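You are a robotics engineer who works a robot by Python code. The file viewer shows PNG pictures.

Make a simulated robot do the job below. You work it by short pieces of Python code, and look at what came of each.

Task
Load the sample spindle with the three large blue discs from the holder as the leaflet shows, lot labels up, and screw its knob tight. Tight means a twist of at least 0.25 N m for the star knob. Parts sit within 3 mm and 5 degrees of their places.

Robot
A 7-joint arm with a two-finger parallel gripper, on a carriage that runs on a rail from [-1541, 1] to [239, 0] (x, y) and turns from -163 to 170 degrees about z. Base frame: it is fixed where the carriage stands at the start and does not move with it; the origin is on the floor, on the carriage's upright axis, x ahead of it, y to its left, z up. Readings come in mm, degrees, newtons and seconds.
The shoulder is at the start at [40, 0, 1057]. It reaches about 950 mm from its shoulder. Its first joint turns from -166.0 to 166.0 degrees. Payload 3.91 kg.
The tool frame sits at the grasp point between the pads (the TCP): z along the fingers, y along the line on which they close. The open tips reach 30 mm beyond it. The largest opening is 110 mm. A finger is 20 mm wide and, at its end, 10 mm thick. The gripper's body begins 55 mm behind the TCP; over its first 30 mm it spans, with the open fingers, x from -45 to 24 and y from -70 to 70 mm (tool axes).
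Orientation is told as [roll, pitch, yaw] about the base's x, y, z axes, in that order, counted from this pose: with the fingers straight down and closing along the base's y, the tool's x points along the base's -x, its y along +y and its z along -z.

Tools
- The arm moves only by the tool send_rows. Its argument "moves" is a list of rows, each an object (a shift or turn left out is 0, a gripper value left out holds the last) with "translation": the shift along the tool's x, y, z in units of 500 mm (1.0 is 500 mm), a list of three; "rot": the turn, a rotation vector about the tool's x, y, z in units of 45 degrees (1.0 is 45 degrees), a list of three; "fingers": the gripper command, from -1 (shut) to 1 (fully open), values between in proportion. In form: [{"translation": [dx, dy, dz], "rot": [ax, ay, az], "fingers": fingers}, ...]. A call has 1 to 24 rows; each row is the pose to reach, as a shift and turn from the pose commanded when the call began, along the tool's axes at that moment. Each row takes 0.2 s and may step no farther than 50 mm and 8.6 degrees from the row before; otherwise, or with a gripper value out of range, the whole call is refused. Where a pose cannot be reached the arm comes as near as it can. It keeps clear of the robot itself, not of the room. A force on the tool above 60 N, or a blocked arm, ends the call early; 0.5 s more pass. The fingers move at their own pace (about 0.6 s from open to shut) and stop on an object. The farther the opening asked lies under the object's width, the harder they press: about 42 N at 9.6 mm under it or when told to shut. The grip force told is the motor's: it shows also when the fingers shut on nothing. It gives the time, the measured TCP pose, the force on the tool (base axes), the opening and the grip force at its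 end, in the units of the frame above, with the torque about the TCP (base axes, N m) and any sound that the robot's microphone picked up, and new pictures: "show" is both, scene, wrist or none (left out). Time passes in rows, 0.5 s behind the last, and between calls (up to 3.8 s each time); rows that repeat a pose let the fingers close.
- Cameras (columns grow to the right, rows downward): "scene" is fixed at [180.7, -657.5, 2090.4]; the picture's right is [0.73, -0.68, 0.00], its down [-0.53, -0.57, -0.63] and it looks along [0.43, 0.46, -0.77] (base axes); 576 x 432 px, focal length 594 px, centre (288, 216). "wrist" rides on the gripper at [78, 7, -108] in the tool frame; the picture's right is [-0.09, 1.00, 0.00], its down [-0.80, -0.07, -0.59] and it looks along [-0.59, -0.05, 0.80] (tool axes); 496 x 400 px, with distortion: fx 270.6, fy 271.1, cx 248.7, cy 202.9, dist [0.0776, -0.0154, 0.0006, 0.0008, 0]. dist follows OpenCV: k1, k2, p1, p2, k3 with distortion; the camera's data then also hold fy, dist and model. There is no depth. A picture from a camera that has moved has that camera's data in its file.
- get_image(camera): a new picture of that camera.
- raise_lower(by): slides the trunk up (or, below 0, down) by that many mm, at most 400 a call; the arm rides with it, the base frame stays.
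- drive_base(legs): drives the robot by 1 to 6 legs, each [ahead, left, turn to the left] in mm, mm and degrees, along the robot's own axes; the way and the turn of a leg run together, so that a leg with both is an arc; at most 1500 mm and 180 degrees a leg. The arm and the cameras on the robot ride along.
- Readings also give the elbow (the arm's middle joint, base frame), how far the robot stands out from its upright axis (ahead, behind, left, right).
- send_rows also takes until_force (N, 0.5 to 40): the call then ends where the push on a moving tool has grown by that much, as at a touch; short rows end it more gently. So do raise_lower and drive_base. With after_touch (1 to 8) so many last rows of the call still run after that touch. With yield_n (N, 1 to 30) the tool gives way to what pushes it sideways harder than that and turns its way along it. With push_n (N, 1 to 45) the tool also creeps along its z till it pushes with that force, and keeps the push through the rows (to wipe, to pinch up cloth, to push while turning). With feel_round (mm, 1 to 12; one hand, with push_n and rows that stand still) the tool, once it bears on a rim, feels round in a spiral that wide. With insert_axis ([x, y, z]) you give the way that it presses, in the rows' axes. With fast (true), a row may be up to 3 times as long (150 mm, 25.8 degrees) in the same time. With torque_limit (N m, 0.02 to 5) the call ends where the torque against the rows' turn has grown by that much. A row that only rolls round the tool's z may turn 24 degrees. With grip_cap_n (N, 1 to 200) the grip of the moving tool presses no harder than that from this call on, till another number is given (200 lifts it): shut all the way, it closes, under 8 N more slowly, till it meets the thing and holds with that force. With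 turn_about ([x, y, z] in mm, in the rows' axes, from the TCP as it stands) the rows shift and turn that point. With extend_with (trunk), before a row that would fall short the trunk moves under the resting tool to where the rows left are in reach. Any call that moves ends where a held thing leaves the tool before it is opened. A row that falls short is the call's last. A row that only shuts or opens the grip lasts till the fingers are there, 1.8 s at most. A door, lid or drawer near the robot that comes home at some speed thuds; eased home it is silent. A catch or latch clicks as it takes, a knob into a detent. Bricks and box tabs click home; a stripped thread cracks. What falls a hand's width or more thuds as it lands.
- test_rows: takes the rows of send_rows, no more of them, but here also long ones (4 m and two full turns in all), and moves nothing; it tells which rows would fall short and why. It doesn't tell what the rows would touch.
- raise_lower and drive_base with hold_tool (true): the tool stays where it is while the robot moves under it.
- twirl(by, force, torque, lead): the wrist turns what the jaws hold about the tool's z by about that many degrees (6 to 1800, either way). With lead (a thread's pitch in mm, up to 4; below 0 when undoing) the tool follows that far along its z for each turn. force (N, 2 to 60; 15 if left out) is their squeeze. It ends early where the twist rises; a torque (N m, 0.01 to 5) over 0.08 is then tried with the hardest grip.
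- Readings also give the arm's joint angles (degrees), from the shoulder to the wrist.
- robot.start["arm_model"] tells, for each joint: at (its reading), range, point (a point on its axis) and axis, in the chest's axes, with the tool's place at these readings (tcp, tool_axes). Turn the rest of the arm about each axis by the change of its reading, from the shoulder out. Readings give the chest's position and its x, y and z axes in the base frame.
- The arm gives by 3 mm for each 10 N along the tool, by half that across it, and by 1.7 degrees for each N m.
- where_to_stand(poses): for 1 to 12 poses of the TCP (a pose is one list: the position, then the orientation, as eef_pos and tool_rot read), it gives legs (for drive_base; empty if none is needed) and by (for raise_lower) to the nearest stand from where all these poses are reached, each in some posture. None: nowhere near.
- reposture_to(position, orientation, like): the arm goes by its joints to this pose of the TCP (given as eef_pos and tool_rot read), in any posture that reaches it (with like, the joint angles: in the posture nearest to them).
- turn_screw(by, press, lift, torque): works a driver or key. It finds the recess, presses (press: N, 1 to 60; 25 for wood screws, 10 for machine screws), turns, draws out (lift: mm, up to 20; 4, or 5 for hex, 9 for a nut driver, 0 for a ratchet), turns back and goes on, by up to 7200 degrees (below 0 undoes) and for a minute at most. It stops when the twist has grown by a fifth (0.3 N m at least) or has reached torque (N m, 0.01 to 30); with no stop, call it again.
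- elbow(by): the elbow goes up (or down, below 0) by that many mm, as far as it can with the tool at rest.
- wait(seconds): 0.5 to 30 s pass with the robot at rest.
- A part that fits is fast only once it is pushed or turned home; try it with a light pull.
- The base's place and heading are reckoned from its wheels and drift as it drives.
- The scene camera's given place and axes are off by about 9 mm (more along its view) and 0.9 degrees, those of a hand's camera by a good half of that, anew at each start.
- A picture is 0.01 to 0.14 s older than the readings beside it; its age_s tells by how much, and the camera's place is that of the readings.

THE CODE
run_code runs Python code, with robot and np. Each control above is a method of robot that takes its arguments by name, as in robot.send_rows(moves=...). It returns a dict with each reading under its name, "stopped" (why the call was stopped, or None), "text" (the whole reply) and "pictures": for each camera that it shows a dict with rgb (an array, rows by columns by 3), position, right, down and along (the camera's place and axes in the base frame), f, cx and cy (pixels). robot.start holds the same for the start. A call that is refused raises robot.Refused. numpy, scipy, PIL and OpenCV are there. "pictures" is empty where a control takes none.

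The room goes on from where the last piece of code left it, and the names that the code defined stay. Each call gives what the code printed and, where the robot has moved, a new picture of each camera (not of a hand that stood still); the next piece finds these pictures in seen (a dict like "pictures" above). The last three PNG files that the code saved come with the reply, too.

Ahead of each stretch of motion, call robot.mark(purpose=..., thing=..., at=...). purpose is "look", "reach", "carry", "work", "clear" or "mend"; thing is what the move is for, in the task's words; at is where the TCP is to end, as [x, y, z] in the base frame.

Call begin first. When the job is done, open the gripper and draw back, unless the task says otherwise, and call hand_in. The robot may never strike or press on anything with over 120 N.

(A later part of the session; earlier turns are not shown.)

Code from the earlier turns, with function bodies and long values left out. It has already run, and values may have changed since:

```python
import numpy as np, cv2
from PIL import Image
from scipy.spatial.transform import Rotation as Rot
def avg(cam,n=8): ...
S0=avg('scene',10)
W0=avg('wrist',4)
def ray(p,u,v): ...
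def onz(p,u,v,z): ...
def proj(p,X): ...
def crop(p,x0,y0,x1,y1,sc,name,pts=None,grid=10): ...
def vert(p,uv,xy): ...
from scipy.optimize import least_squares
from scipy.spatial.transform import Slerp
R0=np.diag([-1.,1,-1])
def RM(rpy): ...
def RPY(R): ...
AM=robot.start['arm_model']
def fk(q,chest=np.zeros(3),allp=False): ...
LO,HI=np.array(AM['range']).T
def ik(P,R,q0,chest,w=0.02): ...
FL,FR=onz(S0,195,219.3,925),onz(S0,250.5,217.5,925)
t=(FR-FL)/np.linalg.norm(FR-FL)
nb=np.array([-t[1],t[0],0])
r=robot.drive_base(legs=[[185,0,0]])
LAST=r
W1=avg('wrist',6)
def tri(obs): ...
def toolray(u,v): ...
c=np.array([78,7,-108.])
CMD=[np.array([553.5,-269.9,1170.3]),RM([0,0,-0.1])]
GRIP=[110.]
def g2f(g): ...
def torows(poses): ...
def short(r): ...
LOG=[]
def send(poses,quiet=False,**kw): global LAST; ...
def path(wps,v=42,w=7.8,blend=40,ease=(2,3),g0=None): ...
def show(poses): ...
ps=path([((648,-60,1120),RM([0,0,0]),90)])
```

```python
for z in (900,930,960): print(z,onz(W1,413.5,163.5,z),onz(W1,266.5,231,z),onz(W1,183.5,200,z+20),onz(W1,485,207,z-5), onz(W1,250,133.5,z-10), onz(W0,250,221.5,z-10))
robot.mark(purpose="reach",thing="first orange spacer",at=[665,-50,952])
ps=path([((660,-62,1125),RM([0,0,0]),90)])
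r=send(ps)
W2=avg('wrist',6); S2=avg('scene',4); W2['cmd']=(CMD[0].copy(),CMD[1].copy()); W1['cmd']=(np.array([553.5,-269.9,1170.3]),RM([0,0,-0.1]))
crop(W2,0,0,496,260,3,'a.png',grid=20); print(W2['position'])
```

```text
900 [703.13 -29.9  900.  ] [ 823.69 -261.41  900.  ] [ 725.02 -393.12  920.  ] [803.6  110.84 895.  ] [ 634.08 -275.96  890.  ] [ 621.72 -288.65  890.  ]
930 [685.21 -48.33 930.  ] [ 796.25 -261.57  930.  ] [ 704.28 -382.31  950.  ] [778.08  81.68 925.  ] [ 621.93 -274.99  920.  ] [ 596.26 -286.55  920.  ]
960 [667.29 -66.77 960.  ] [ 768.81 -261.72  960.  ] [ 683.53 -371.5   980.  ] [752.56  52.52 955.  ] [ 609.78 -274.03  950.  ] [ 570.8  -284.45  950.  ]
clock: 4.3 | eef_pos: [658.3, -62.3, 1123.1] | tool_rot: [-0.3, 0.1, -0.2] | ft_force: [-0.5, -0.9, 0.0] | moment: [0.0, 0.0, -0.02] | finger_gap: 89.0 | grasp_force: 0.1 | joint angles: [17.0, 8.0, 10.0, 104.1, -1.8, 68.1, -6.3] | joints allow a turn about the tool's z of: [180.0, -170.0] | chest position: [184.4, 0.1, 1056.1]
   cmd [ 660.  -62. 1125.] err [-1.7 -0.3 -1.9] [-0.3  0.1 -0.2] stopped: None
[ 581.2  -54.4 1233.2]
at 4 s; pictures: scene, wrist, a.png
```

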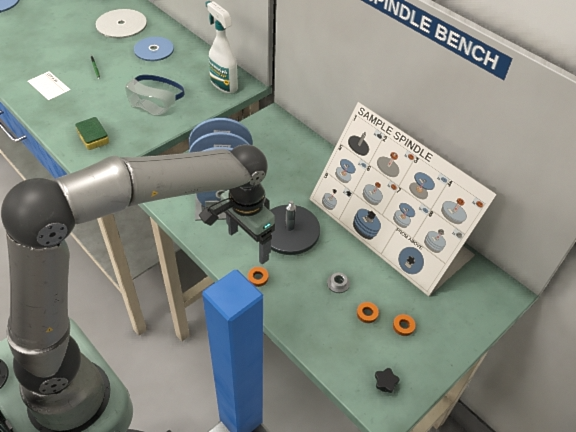

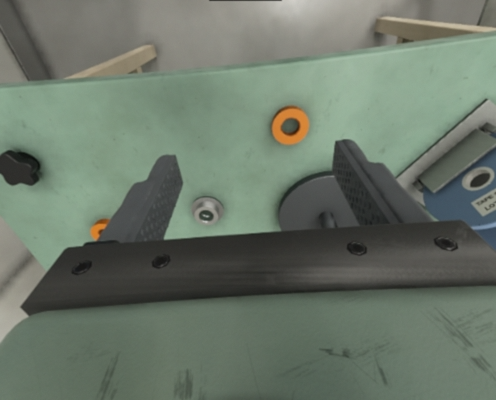

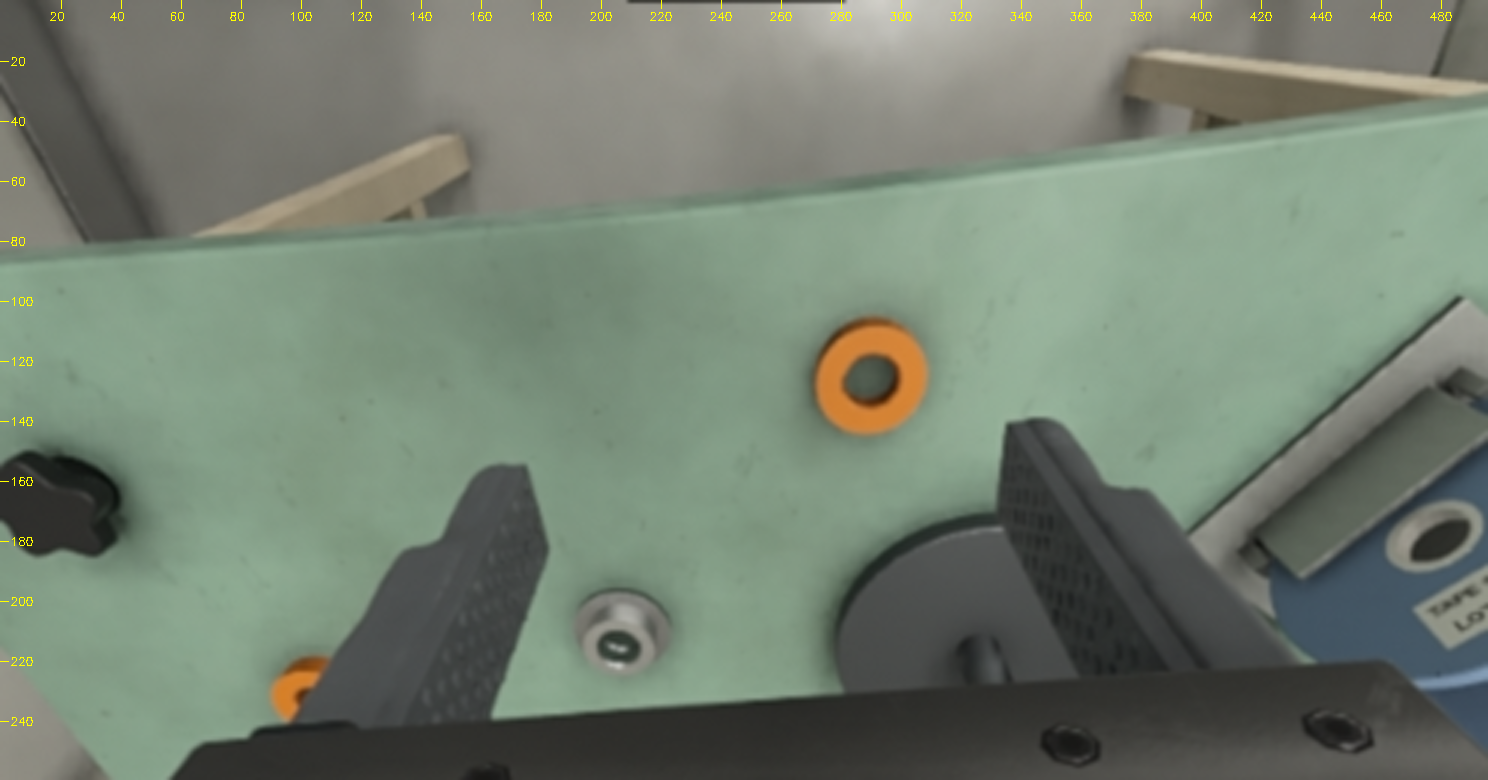

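```python
print('knob',tri([(W2,(18,170)),(W1,(183.5,200))]))
print('sp1',tri([(W2,(290,126)),(W1,(413.5,163.5))]))
print('sp2',tri([(W2,(104.5,231.5)),(W1,(266.5,231))]))
print('holderFL',tri([(W2,(487,98.5)),(W1,(485,207))]))
crop(W2,260,95,320,155,14,'a.png',grid=5)
crop(W1,385,135,440,185,14,'b.png',grid=5)
a=W2['rgb'][130:200,130:200]; b=W2['rgb'][125:195,320:390]; c_=W1['rgb'][130:200,110:180]; d=W1['rgb'][125:195,340:410]
im=np.vstack([np.hstack([a,b]),np.hstack([c_,d])])
im=(255*(im/255.)**0.6).astype(np.uint8)
Image.fromarray(cv2.resize(im,None,fx=10,fy=10,interpolation=cv2.INTER_CUBIC)).save('c.png')
for W,r in ((W0,robot.start),(W2,LAST)):
    R=RM(r['tool_rot']); print(R.T@(W['position']-r['eef_pos']),(R.T@np.c_[W['right'],W['down'],W['along']]).T.round(4).tolist())
print([robot.get_image(camera='wrist')['pictures']['wrist']['position'] for _ in range(3)])
```

```text
knob (array([ 755.7 , -409.16,  875.09]), [array([-0.1,  0.2]), array([ 0. , -0.2])])
sp1 (array([722.3 , -11.44, 869.67]), [array([ 0.2, -0.7]), array([-0.3,  0.6])])
sp2 (array([ 793.56, -262.69,  956.93]), [array([  0.7, -12.6]), array([0.1, 9.9])])
holderFL (array([ 638.05,  -14.33, 1097.3 ]), [array([-149.5,   30. ]), array([98. ,  0.3])])
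[  76.8    8.5 -108.9] [[-0.0877, 0.9961, 0.0016], [-0.801, -0.0696, -0.5947], [-0.5923, -0.0534, 0.804]]
[  77.32    7.05 -110.  ] [[-0.0879, 0.9961, -0.0022], [-0.8002, -0.0719, -0.5953], [-0.5932, -0.0506, 0.8034]]
[array([ 581.2,  -54.4, 1233.2]), array([ 581.2,  -54.4, 1233.2]), array([ 581.2,  -54.4, 1233.2])]
at 4 s; pictures: a.png, b.png, c.png
```

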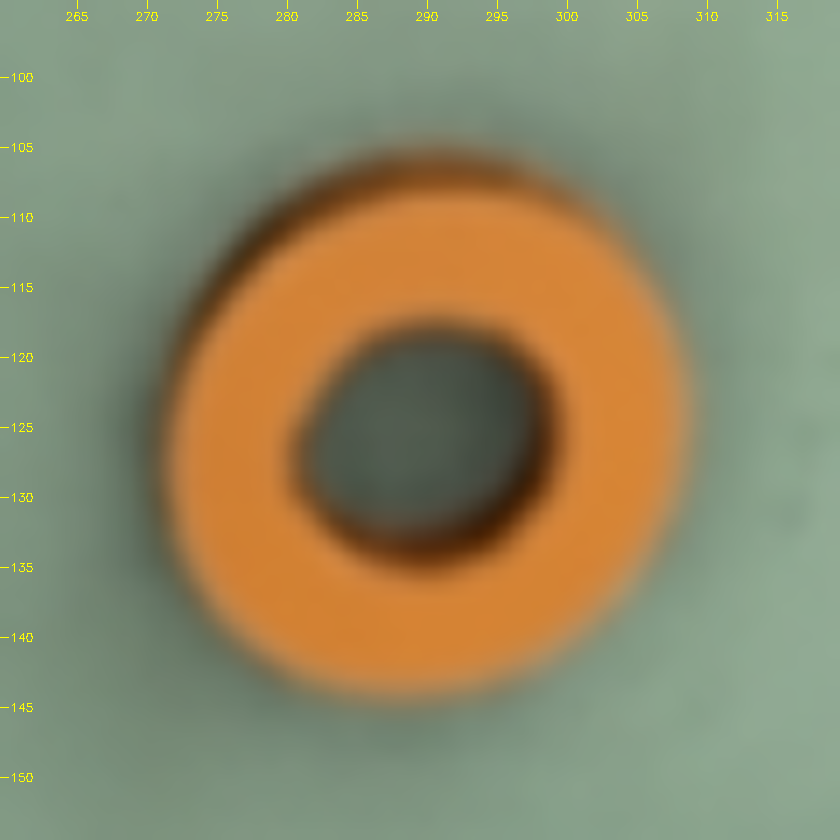

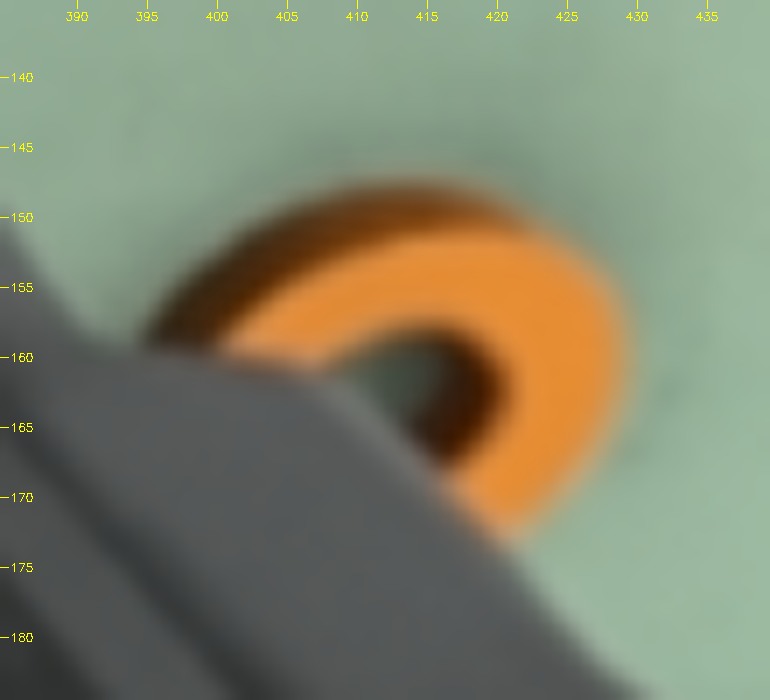

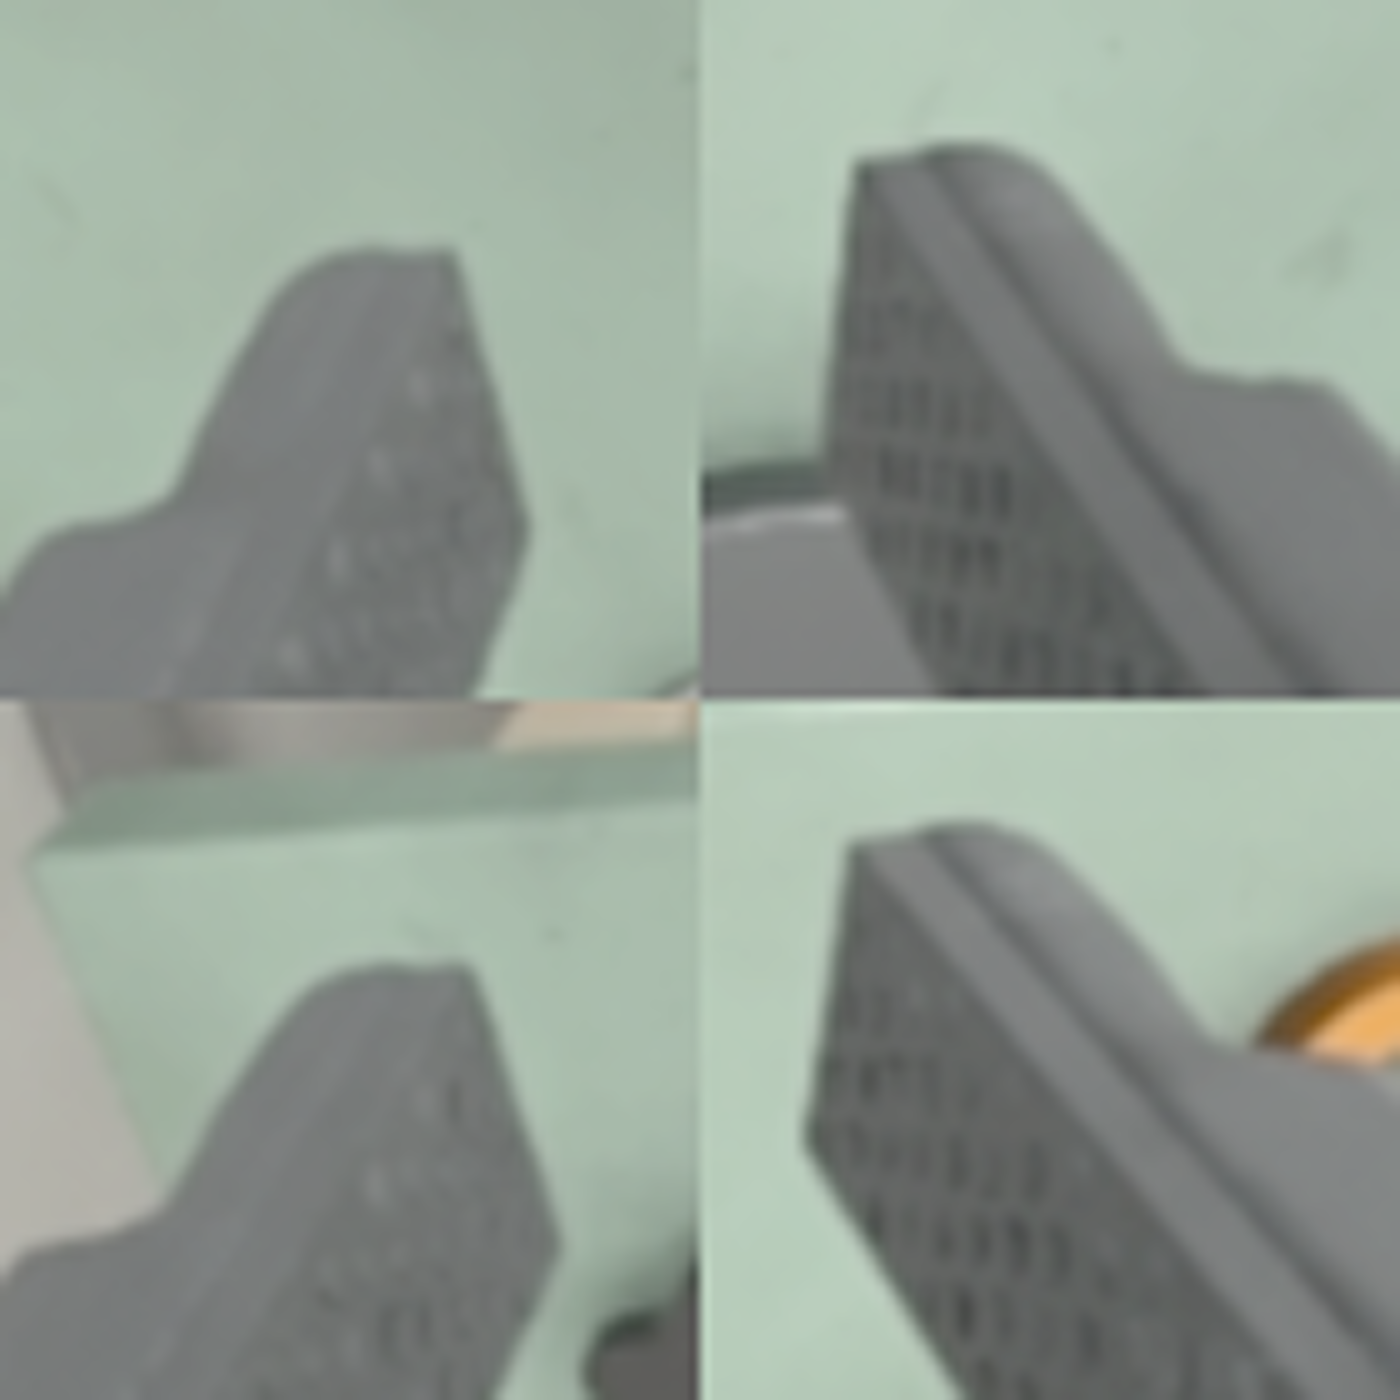

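```python
robot.mark(purpose="reach",thing="first orange spacer",at=[722,-11,890])
r=robot.drive_base(legs=[[56,0,0]]); print(r['text']); LAST=r
CMD[0]=CMD[0]+np.array([56,0,0])
W3=avg('wrist',6); S3=avg('scene',4); W3['cmd']=(CMD[0].copy(),CMD[1].copy())
crop(W3,0,0,496,260,3,'a.png',grid=20); print(W3['position'])
```

```text
clock: 5.4
eef_pos: [714.6, -62.5, 1123.3]
tool_rot: [-0.3, 0.1, -0.2]
ft_force: [0.3, 0.8, -0.9]
moment: [0.0, 0.04, 0.04]
finger_gap: 89.0
grasp_force: 0.1
joint angles: [17.0, 8.0, 10.0, 104.1, -1.8, 68.1, -6.3]
elbow: [367.8, -19.7, 1431.6]
trunk travel left (down, up): [-502.0, 88.0]
robot x, y, heading: [243.8, -2.5, -0.1]
stands out: [518.0, 1992.0, 244.0, 209.0]
chest position: [241.5, -0.9, 1057.6]
chest axes: [[1.0, -0.0019, -0.0001], [0.0019, 1.0, 0.0], [0.0001, 0.0, 1.0]]
[ 637.4  -55.4 1233.2]
at 5 s; pictures: scene, wrist, a.png
```

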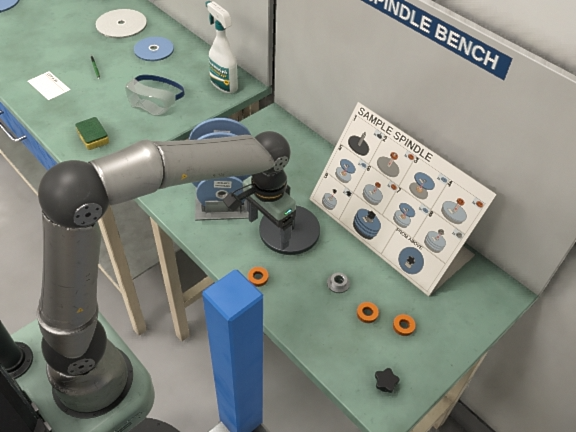

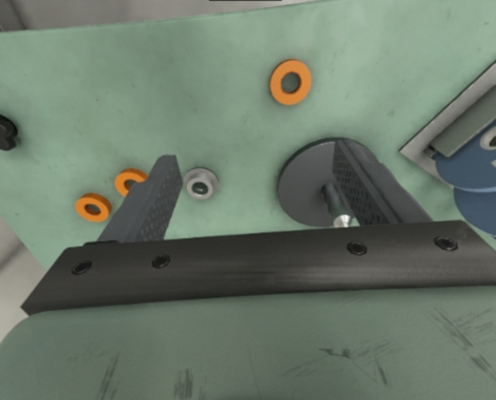

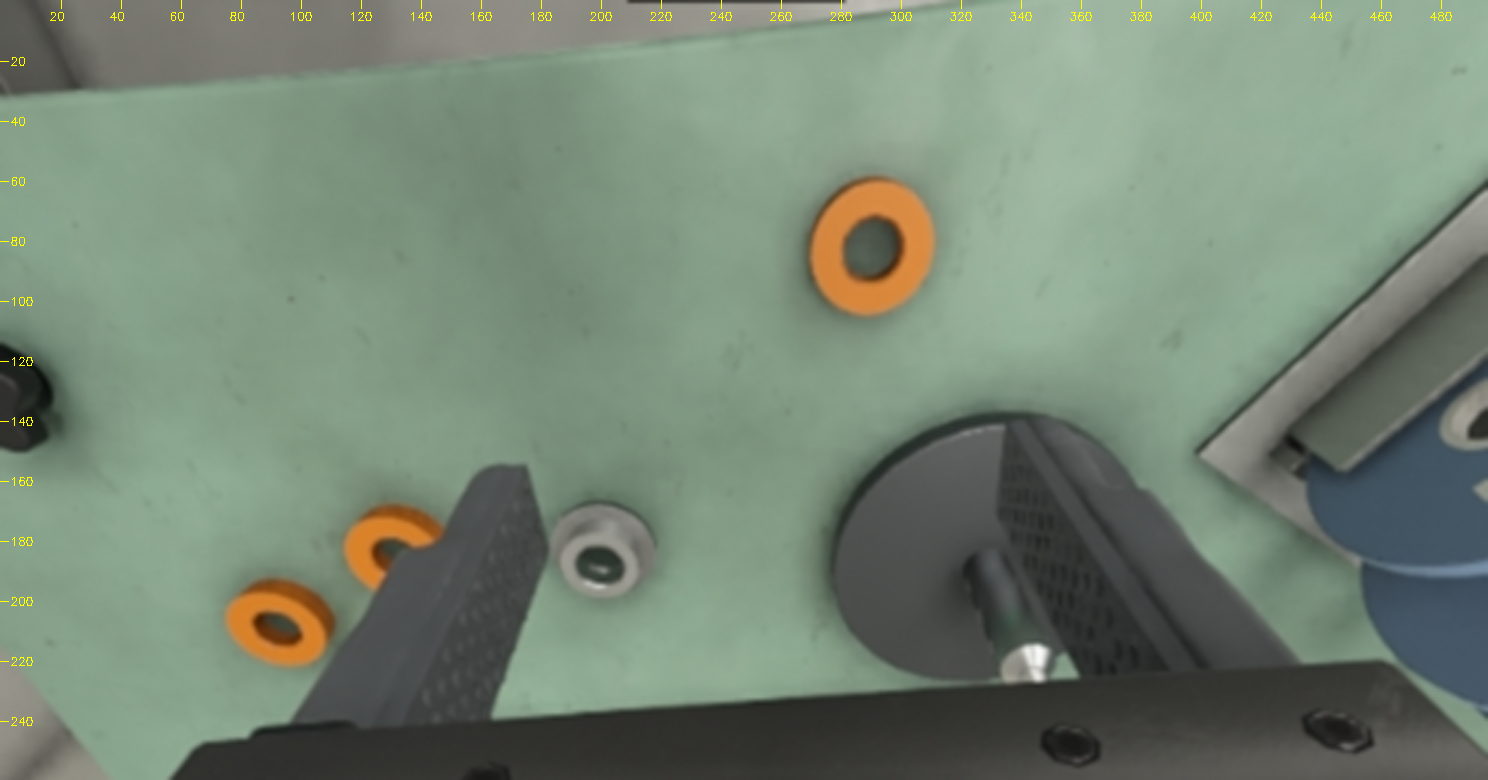

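```python
from scipy.ndimage import map_coordinates, gaussian_filter
Mr=np.array([[-0.0878,0.9961,0.0],[-0.8006,-0.0707,-0.595],[-0.5927,-0.052,0.8037]]).T
u_,_,v_=np.linalg.svd(Mr); Mr=u_@v_; Mt=np.array([78,7,-108.])
INTR={k:W0[k] for k in ('f','fy','cx','cy','dist')}
def mkcam(pos,Rc,base):
    p={k:v for k,v in base.items()}; p.update(position=pos,right=Rc[:,0],down=Rc[:,1],along=Rc[:,2]); return p
def camR(p):
    u,_,v=np.linalg.svd(np.c_[p['right'],p['down'],p['along']]); return u@v
def rv(x): return Rot.from_rotvec(x,degrees=True).as_matrix()
FING=[(89,-1,1,(175.1,154.4)),(89,-1,-1,(182.5,182.3)),(89,1,1,(335.1,140.5)),(89,1,-1,(331.5,171.5)),
      (109.8,-1,1,(156.5,155.9)),(109.8,-1,-1,(165.7,184)),(109.8,1,1,(354.4,139)),(109.8,1,-1,(349.9,169))]
def fres(x):
    c=mkcam(Mt+x[:3],rv(x[3:6])@Mr,INTR)
    return np.concatenate([(proj(c,[sx*(10+x[6]),sy*g/2,30+x[7]])[0]-uv)/0.4 for g,sy,sx,uv in FING]+[x[:3]/3.5,x[3:6]/0.4,[x[6]/0.7,x[7]/0.7]])
s=least_squares(fres,np.zeros(8)); print(s.x,(s.fun*0.4)[:16]); XM=s.x
def toolpose(W):
    R=camR(W)@Mr.T; return W['position']-R@Mt,R
def wcam(W,xm=None,d=np.zeros(6)):
    xm=XM if xm is None else xm
    P,R=toolpose(W); P=P+d[:3]; R=rv(d[3:])@R
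    return mkcam(P+R@(Mt+xm[:3]),R@rv(xm[3:6])@Mr,W)
def scam(S,x): return mkcam(S0['position']+x[:3],rv(x[3:6])@camR(S0),S)
print([toolpose(W)[0] for W in (W0,W1,W2,W3)])
PT={'sp1':[('W1',(413.5,163.5)),('W2',(290,126.3)),('W3',(290.5,82.3)),('S',(257.6,275))],
 'sp2':[('W1',(266.5,231)),('W3',(131,184.7)),('S',(367.3,310.7))],
 'sp3':[('W2',(105,232.5)),('W3',(92,208.7)),('S',(403.8,323.3))],
 'col':[('W2',(205.8,215)),('W3',(199,187.5)),('S',(338.5,278.7))],
 'knob':[('W2',(18,170)),('W1',(183.5,200)),('S',(386.3,379.5))],
 'hFL':[('W2',(487,98.5)),('S',(195,219.3))],
 'hFR':[('W1',(485,207)),('W3',(399.5,151)),('S',(250.5,217.5))]}
VW={'W1':W1,'W2':W2,'W3':W3}
names=list(PT); X0=np.array([onz(S0,*[uv for v,uv in PT[n] if v=='S'][0],868) for n in names])
def bres(x):
    xm=x[:8]; xs=x[8:14]; d=x[14:32].reshape(3,6); X=x[32:].reshape(-1,3)
    C={k:wcam(W,xm,d[i]) for i,(k,W) in enumerate(VW.items())}; C['S']=scam(S0,xs)
    o=[(proj(C[v],X[i])[0]-uv)/(0.4 if n!='knob' else 1) for i,n in enumerate(names) for v,uv in PT[n]]
    return np.concatenate(o+[fres(xm),xs[:3]/8,xs[3:]/0.7,(d[:,:3]/1.).ravel(),(d[:,3:]/0.12).ravel(),[(X[0,2]-X[1,2])/.3,(X[0,2]-X[2,2])/.3,(X[5,2]-X[6,2])/.3]])
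s=least_squares(bres,np.r_[XM,np.zeros(24),X0.ravel()]); x=s.x
XM=x[:8]; XS=x[8:14]; print(XM,XS,x[14:32].reshape(3,6)); OBJ=dict(zip(names,x[32:].reshape(-1,3))); print(OBJ); print((s.fun[:42]*.4).round(1))
sd=np.sqrt(np.diag(np.linalg.inv(s.jac.T@s.jac))); print(sd[:14],sd[32:35])
SC=scam(S0,XS); C3=wcam(W3,XM,x[26:32])
z=OBJ['sp1'][2]
print('dia',np.linalg.norm(onz(C3,269.7,83,z)-onz(C3,311,81,z)),np.linalg.norm(onz(C3,280.2,83,z)-onz(C3,301,81.5,z)))
print('base',onz(SC,289.3,227.5,z), np.linalg.norm(onz(SC,259,229,z)-onz(SC,319.5,229,z)))
```

```text
[-2.93 -3.69 -1.77  0.   -0.06  0.13 -0.6   0.07] [-0.32 -0.02  0.25  0.29 -0.24  0.28 -0.02 -0.58  0.02 -0.13  0.08 -0.14  0.29 -0.08 -0.07  0.41]
[array([ 369.14, -268.57, 1171.47]), array([ 553.88, -270.64, 1171.86]), array([ 659.05,  -62.04, 1125.14]), array([ 715.12,  -63.09, 1125.05])]
[-3.23 -3.54 -1.92  0.03  0.06  0.18 -0.61  0.08] [ 8.59  2.88  1.14 -0.7  -1.78  0.28] [[ 0.25 -0.51 -0.09  0.   -0.   -0.03]
 [-0.17 -0.08  0.21  0.01 -0.    0.  ]
 [-0.22  0.55 -0.14  0.01  0.02 -0.03]]
{'sp1': array([726.78, -15.85, 869.94]), 'sp2': array([ 855.21, -267.11,  869.98]), 'sp3': array([ 894.9 , -347.25,  869.92]), 'col': array([ 866.04, -159.91,  876.35]), 'knob': array([ 757.13, -413.96,  876.56]), 'hFL': array([724.85, 239.82, 853.35]), 'hFR': array([844.1 , 147.08, 853.35])}
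[-0.2  0.5 -0.1 -0.3  0.1 -0.  -0.2 -0.1 -0.1 -0.1  0.1  0.1 -0.1  0.1  0.2  0.3 -0.2 -0.3 -0.  -0.1 -0.3 -0.2  0.2  0.2 -0.1 -0.  -0.1 -0.   0.1 -0.3  0.3
 -0.3  0.1  0.2 -0.2  0.4  0.2 -0.2 -0.1 -0.1  0.5 -0.3]
[0.78 0.62 0.82 0.18 0.31 0.12 0.09 0.69 6.79 6.29 6.49 0.24 0.29 0.18] [1.53 1.29 2.56]
dia 51.05239860971638 25.698602665200283
base [888.64  42.7  869.94] 159.9090104910996
at 5 s; pictures: none, as the robot has not moved
```

```python
robot.mark(purpose="reach",thing="first orange spacer",at=[727,-16,890])
r=send(path([((727.5,-16,950),RM([0,0,0]),72)]))
def snap(name,n=6):
    W=avg('wrist',n); W['cmd']=(CMD[0].copy(),CMD[1].copy()); W['read']=(np.array(LAST['eef_pos']),RM(LAST['tool_rot'])); W['gap']=LAST['finger_gap']; W['S']=avg('scene',n); VW[name]=W
    print(name,'tool from cam',toolpose(W)[0],RPY(toolpose(W)[1])); return W
W4=snap('W4')
crop(W4,0,0,496,260,3,'a.png',grid=20)
```

```text
clock: 7.2 | eef_pos: [724.9, -16.3, 947.5] | tool_rot: [0.0, 0.2, -0.3] | ft_force: [0.1, -0.1, 0.7] | moment: [0.0, 0.0, 0.02] | finger_gap: 71.7 | grasp_force: 0.0 | joint angles: [10.6, 22.3, 10.3, 116.1, -5.7, 42.2, 3.3] | joints allow a turn about the tool's z of: [230.0, -220.0] | chest position: [241.6, -0.9, 1057.7]
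   cmd [727.5 -16.  950. ] err [-2.6 -0.3 -2.5] [ 0.   0.2 -0.3] stopped: None
W4 tool from cam [727.01 -16.78 950.3 ] [ 0.01  0.14 -0.15]
at 8 s; pictures: scene, wrist, a.png
```

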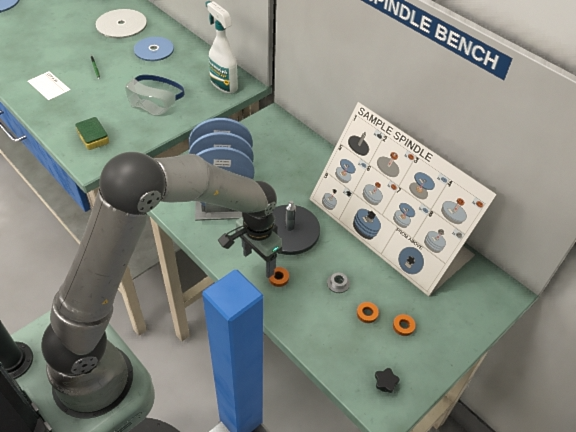

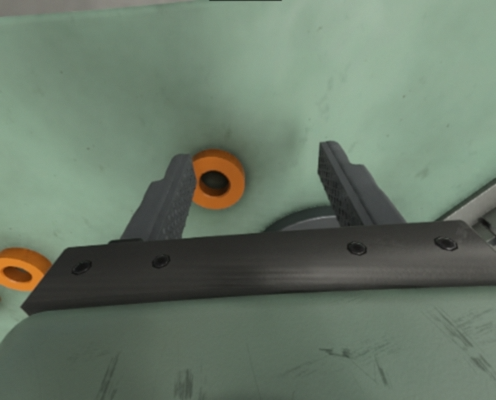

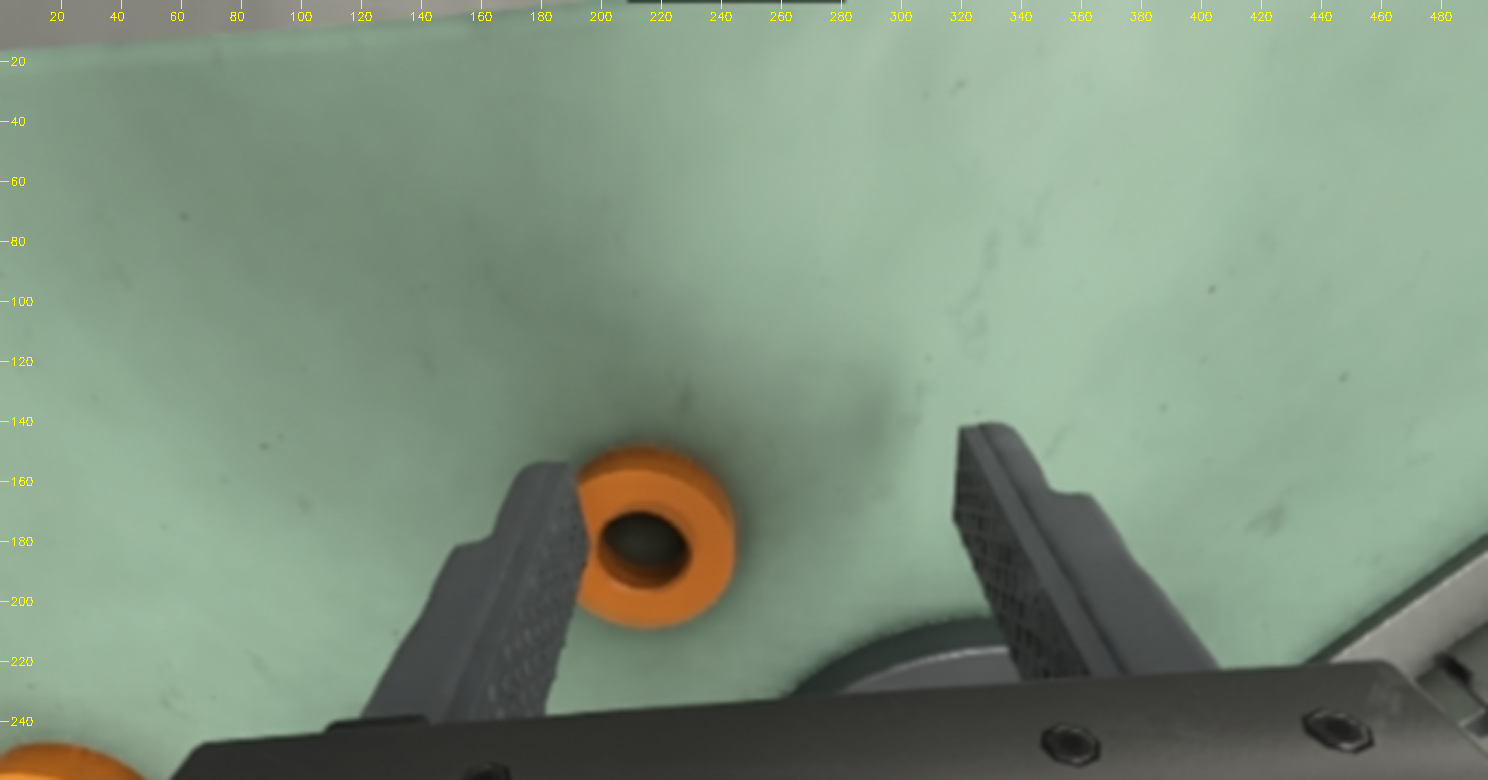

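```python
d=np.abs(W4['S']['rgb'].astype(int)-S0['rgb'].astype(int)).sum(2)
Image.fromarray(np.hstack([cv2.resize(W4['S']['rgb'][90:420,170:450],None,fx=3,fy=3,interpolation=cv2.INTER_CUBIC),cv2.resize(np.dstack([np.clip(d*3,0,255).astype(np.uint8)]*3)[90:420,170:450],None,fx=3,fy=3)])).save('a.png')
crop(W4,170,135,260,220,12,'b.png',grid=5)
p1=robot.get_image(camera='wrist')['pictures']['wrist']['rgb']
print(np.abs(p1[140:215,190:250].astype(int)-W4['rgb'][140:215,190:250]).mean())
C4=wcam(W4)
for z in (865,870,875): print(onz(C4,214.5,181.5,z),np.linalg.norm(onz(C4,214,156,z)-onz(C4,214,209,z)),onz(SC,278.5,276,z))
```

```text
2.6458518518518517
[770.46 -53.38 865.  ] 53.1039958852977 [766.02 -50.58 865.  ]
[767.45 -52.35 870.  ] 51.74518939481416 [763.67 -53.04 870.  ]
[764.43 -51.32 875.  ] 50.386382904330624 [761.32 -55.51 875.  ]
at 8 s; pictures: a.png, b.png
```

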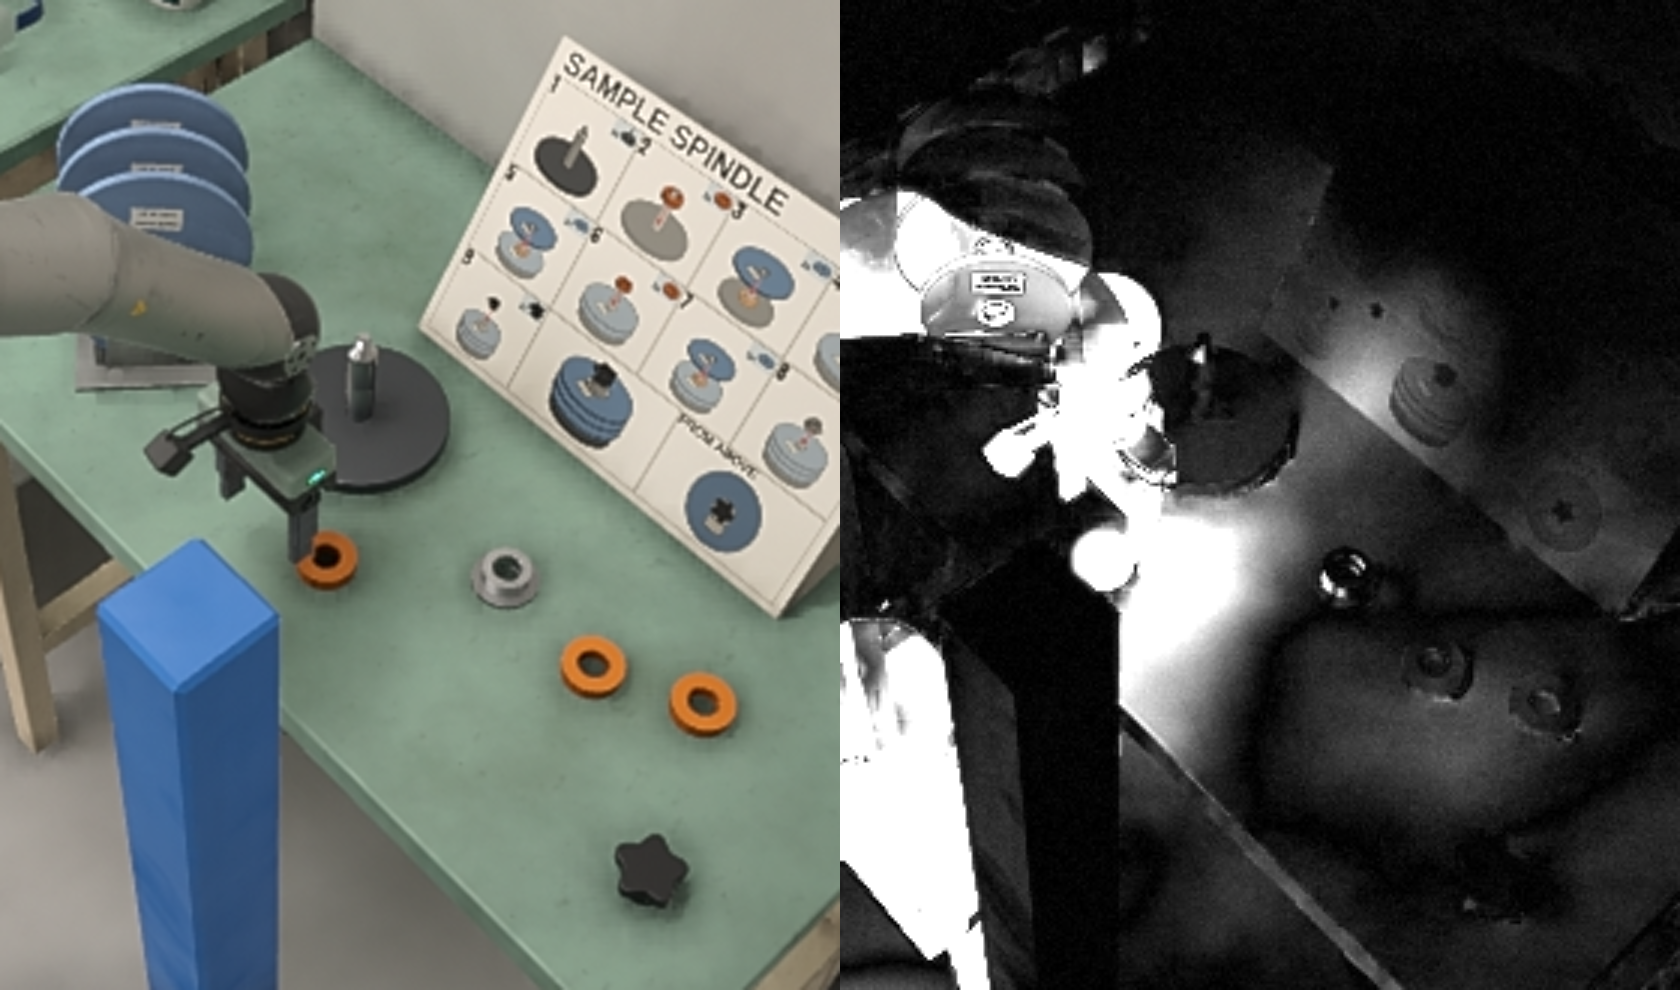

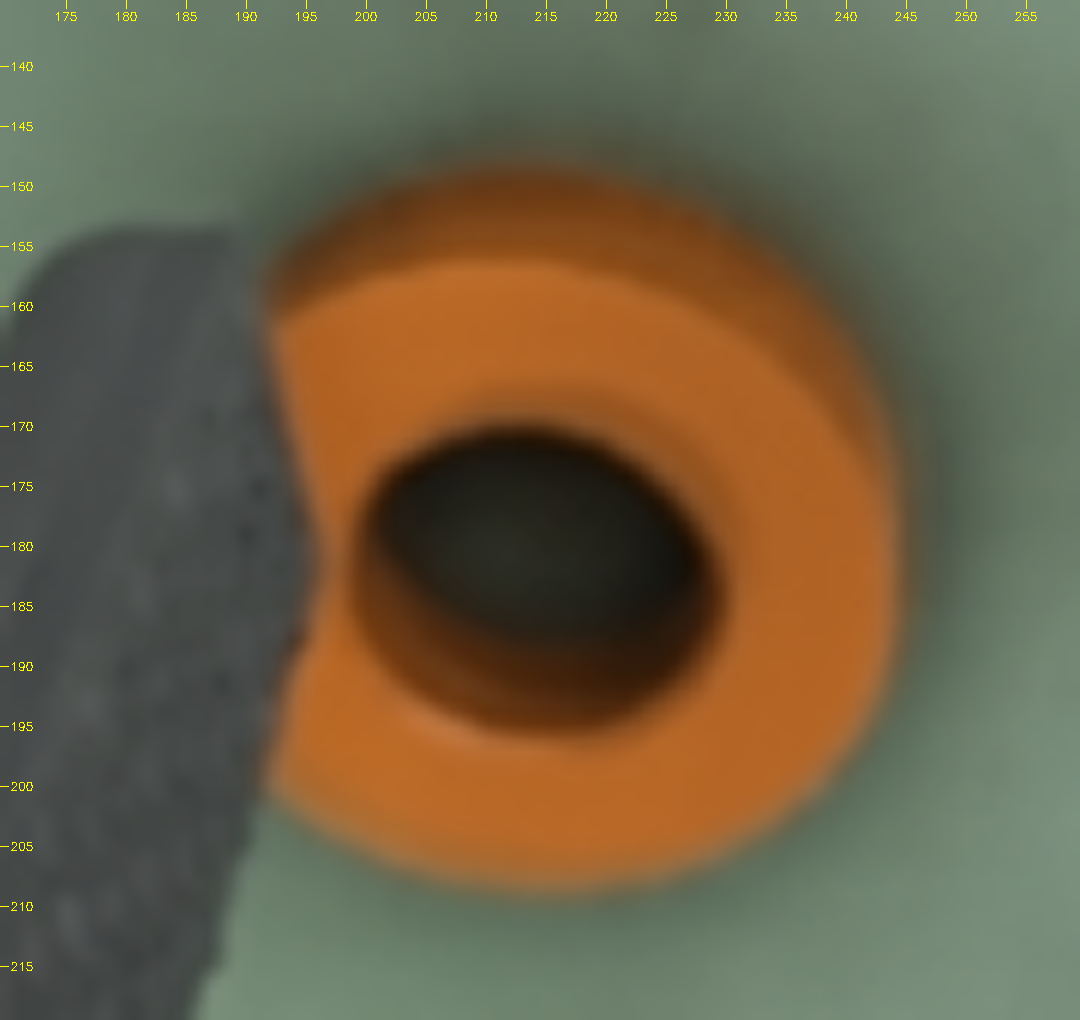

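```python
def samp(img,uv):
    return np.stack([map_coordinates(img[...,k].astype(float),[uv[...,1],uv[...,0]],order=3 if uv.size<20000 else 1,mode='nearest') for k in range(3)],-1)
def basis(n):
    n=np.array(n,float); n/=np.linalg.norm(n)
    a=np.array([1.,0,0]) if abs(n[2])>0.7 else np.cross([0,0,1.],n)
    a=a-n*np.dot(a,n); a/=np.linalg.norm(a); return a,np.cross(n,a)
def circ(c,r,ang,n=(0,0,1)):
    a,b=basis(n); t=np.radians(np.array(ang,float))[:,None]; return np.array(c)+r*(np.cos(t)*a+np.sin(t)*b)
def edges(C,img,c,r,ang,n=(0,0,1),w=2.5,mn=4):
    ang=np.array(ang,float); uv=proj(C,circ(c,r,ang,n)); tg=proj(C,circ(c,r,ang+.5,n))-uv; tg/=np.linalg.norm(tg,axis=1)[:,None]; nr=np.c_[tg[:,1],-tg[:,0]]
    s=np.arange(-w,w+.01,0.1); P=samp(img,uv[:,None]+s[None,:,None]*nr[:,None]); g=np.linalg.norm(np.gradient(P,axis=1),axis=2)*10
    g=gaussian_filter(g,(0,3),mode='nearest'); k=g.argmax(1); ok=(k>1)&(k<len(s)-2)&(g.max(1)>mn)
    return (uv+s[k][:,None]*nr)[ok]
def rays(p,uv):
    uv=np.array(uv,float).reshape(-1,2)
    if 'dist' in p:
        K=np.array([[p['f'],0,p['cx']],[0,p['fy'],p['cy']],[0,0,1]]); xy=cv2.undistortPoints(uv[:,None],K,np.array(p['dist']))[:,0]
    else: xy=(uv-[p['cx'],p['cy']])/p['f']
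    return p['along']+xy[:,:1]*p['right']+xy[:,1:]*p['down']
def cres(C,uv,c,r,n=(0,0,1)):
    n=np.array(n,float); n/=np.linalg.norm(n); d=rays(C,uv); X=C['position']+d*(np.dot(np.array(c)-C['position'],n)/(d@n))[:,None]
    a,b=basis(n); ang=np.degrees(np.arctan2((X-c)@b,(X-c)@a)); q=proj(C,circ(c,r,ang,n)); tg=proj(C,circ(c,r,ang+.2,n))-q; tg/=np.linalg.norm(tg,axis=1)[:,None]
    return (uv-q)[:,0]*tg[:,1]-(uv-q)[:,1]*tg[:,0]
def fitc(C,img,c,r,ang,n=(0,0,1),free='xyr',ws=(2.5,1.8,1.5)):
    c=np.array(c,float); a,b=basis(n); n=np.array(n,float)
    for w in ws:
        uv=edges(C,img,c,r,ang,n,w)
        def un(x): return c+x[0]*a+x[1]*b+(x[2]*n if 'z' in free else 0), r+(x[2] if 'r' in free else 0)
        s=least_squares(lambda x:np.r_[cres(C,uv,*un(x),n),x[2]*1e-4],np.zeros(3),loss='soft_l1',f_scale=.25); c,r=un(s.x)
    e=cres(C,uv,c,r,n); ok=np.abs(e)<0.6
    return c,r,uv[ok],e[ok].std()
# table texture ties
def ortho(C,z,x0=640,x1=900,y0=-350,y1=250):
    X,Y=np.meshgrid(np.arange(x0,x1,1.),np.arange(y0,y1,1.),indexing='ij'); uv=proj(C,np.c_[X.ravel(),Y.ravel(),np.full(X.size,z)]).reshape(*X.shape,2)
    im=samp(C['rgb'],uv); ok=(uv[...,0]>2)&(uv[...,0]<493)&(uv[...,1]>3)&(uv[...,1]<218)&(im[...,1]>im[...,0]+10)&(im[...,1]>im[...,2]+10)&(im[...,1]>110)
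    g=np.log(im.sum(2)+1); hp=gaussian_filter(g,1.)-gaussian_filter(g,3.5)
    return hp.astype(np.float32),cv2.erode(ok.astype(np.uint8),np.ones((37,37)))>0
O={k:ortho(wcam(W),858) for k,W in VW.items()}
TIE=[]
hp,ok=O['W3']; pts=cv2.goodFeaturesToTrack(hp,80,0.01,14,mask=ok.astype(np.uint8),blockSize=7)[:,0].astype(int)
for j,i in pts:
    if min(i,j)<16 or i>hp.shape[0]-17 or j>hp.shape[1]-17: continue
    T=hp[i-10:i+11,j-10:j+11]; ob=[('W3',proj(wcam(W3),[640+i,-350+j,858])[0])]
    for k in ('W1','W2','W4'):
        if not O[k][1][i,j]: continue
        m=cv2.matchTemplate(O[k][0][i-15:i+16,j-15:j+16],T,cv2.TM_CCOEFF_NORMED); a,b=np.unravel_index(m.argmax(),m.shape)
        if m.max()>0.75 and 0<a<10 and 0<b<10:
            da=.5*(m[a-1,b]-m[a+1,b])/(m[a-1,b]-2*m[a,b]+m[a+1,b]); db=.5*(m[a,b-1]-m[a,b+1])/(m[a,b-1]-2*m[a,b]+m[a,b+1])
            ob.append((k,proj(wcam(VW[k]),[640+i+a-5+da,-350+j+b-5+db,858])[0]))
    if len(ob)>1: TIE.append(ob)
print(len(TIE),{k:sum(any(v==k for v,_ in o) for o in TIE) for k in VW})
A=lambda a,b,s=6:np.arange(a,b+.1,s)
CO=[]
def addc(view,obj,kind,c,r,ang):
    if view[0]=='S': C=SC; img=S0['rgb'] if view=='S' else VW[view[1:]]['S']['rgb']
    else: C=wcam(VW[view]); img=VW[view]['rgb']
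    c2,r2,uv,e=fitc(C,img,c,r,ang); print(view,obj,kind,c2,round(r2,2),len(uv),len(ang),round(e,2)); CO.append(('S' if view[0]=='S' else view,obj,kind,uv)); return uv
p1=OBJ['sp1']; p1b=np.array([768.5,-52.5,870]); pb=np.array([888.6,42.7,870])
for v in ('W2','W3','S'): addc(v,'sp1','top',p1,25.5,A(0,354))
addc('W1','sp1','top',p1,25.5,A(60,220))
u1=addc('W4','sp1b','top',p1b,25.8,A(-50,215)); u2=addc('W4','sp1b','bot',p1b-[0,0,12],25.8,A(110,200)); addc('SW4','sp1b','top',p1b-[3,0,0],25.5,A(-170,30))
for v in ('W3','S'): addc(v,'sp3','top',OBJ['sp3'],25.5,A(0,354))
addc('S','sp2','top',OBJ['sp2'],25.5,A(0,354)); addc('W3','sp2','top',OBJ['sp2'],25.5,A(130,310))
u3=addc('W3','base','btop',pb,80,A(190,350,4)); u4=addc('S','base','btop',pb,80,A(0,356,4))
crop(W4,170,135,260,220,8,'a.png',pts=np.r_[u1,u2]); crop(W3,265,125,390,240,8,'b.png',pts=u3); crop(S0,250,190,330,260,12,'c.png',pts=u4)
```

```text
68 {'W1': 35, 'W2': 57, 'W3': 68, 'W4': 20}
W2 sp1 top [728.07 -15.87 869.94] 25.26 60 60 0.11
W3 sp1 top [728.23 -16.87 869.94] 25.23 60 60 0.11
S sp1 top [727.29 -16.45 869.94] 25.18 56 60 0.15
W1 sp1 top [727.56 -16.53 869.94] 24.73 27 27 0.13
W4 sp1b top [770.02 -53.72 870.  ] 25.54 41 45 0.12
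W4 sp1b bot [768.84 -53.38 858.  ] 25.06 16 16 0.07
SW4 sp1b top [765.57 -50.76 870.  ] 25.17 34 34 0.12
W3 sp3 top [ 897.84 -348.82  869.92] 25.38 60 60 0.12
S sp3 top [ 895.38 -347.69  869.92] 25.42 60 60 0.1
S sp2 top [ 855.78 -267.35  869.98] 25.34 60 60 0.12
W3 sp2 top [ 858.12 -267.74  869.98] 25.64 31 31 0.08
W3 base btop [891.34  43.04 870.  ] 80.84 36 41 0.2
S base btop [889.55  44.16 870.  ] 80.4 75 90 0.19
at 8 s; pictures: a.png, b.png, c.png
```

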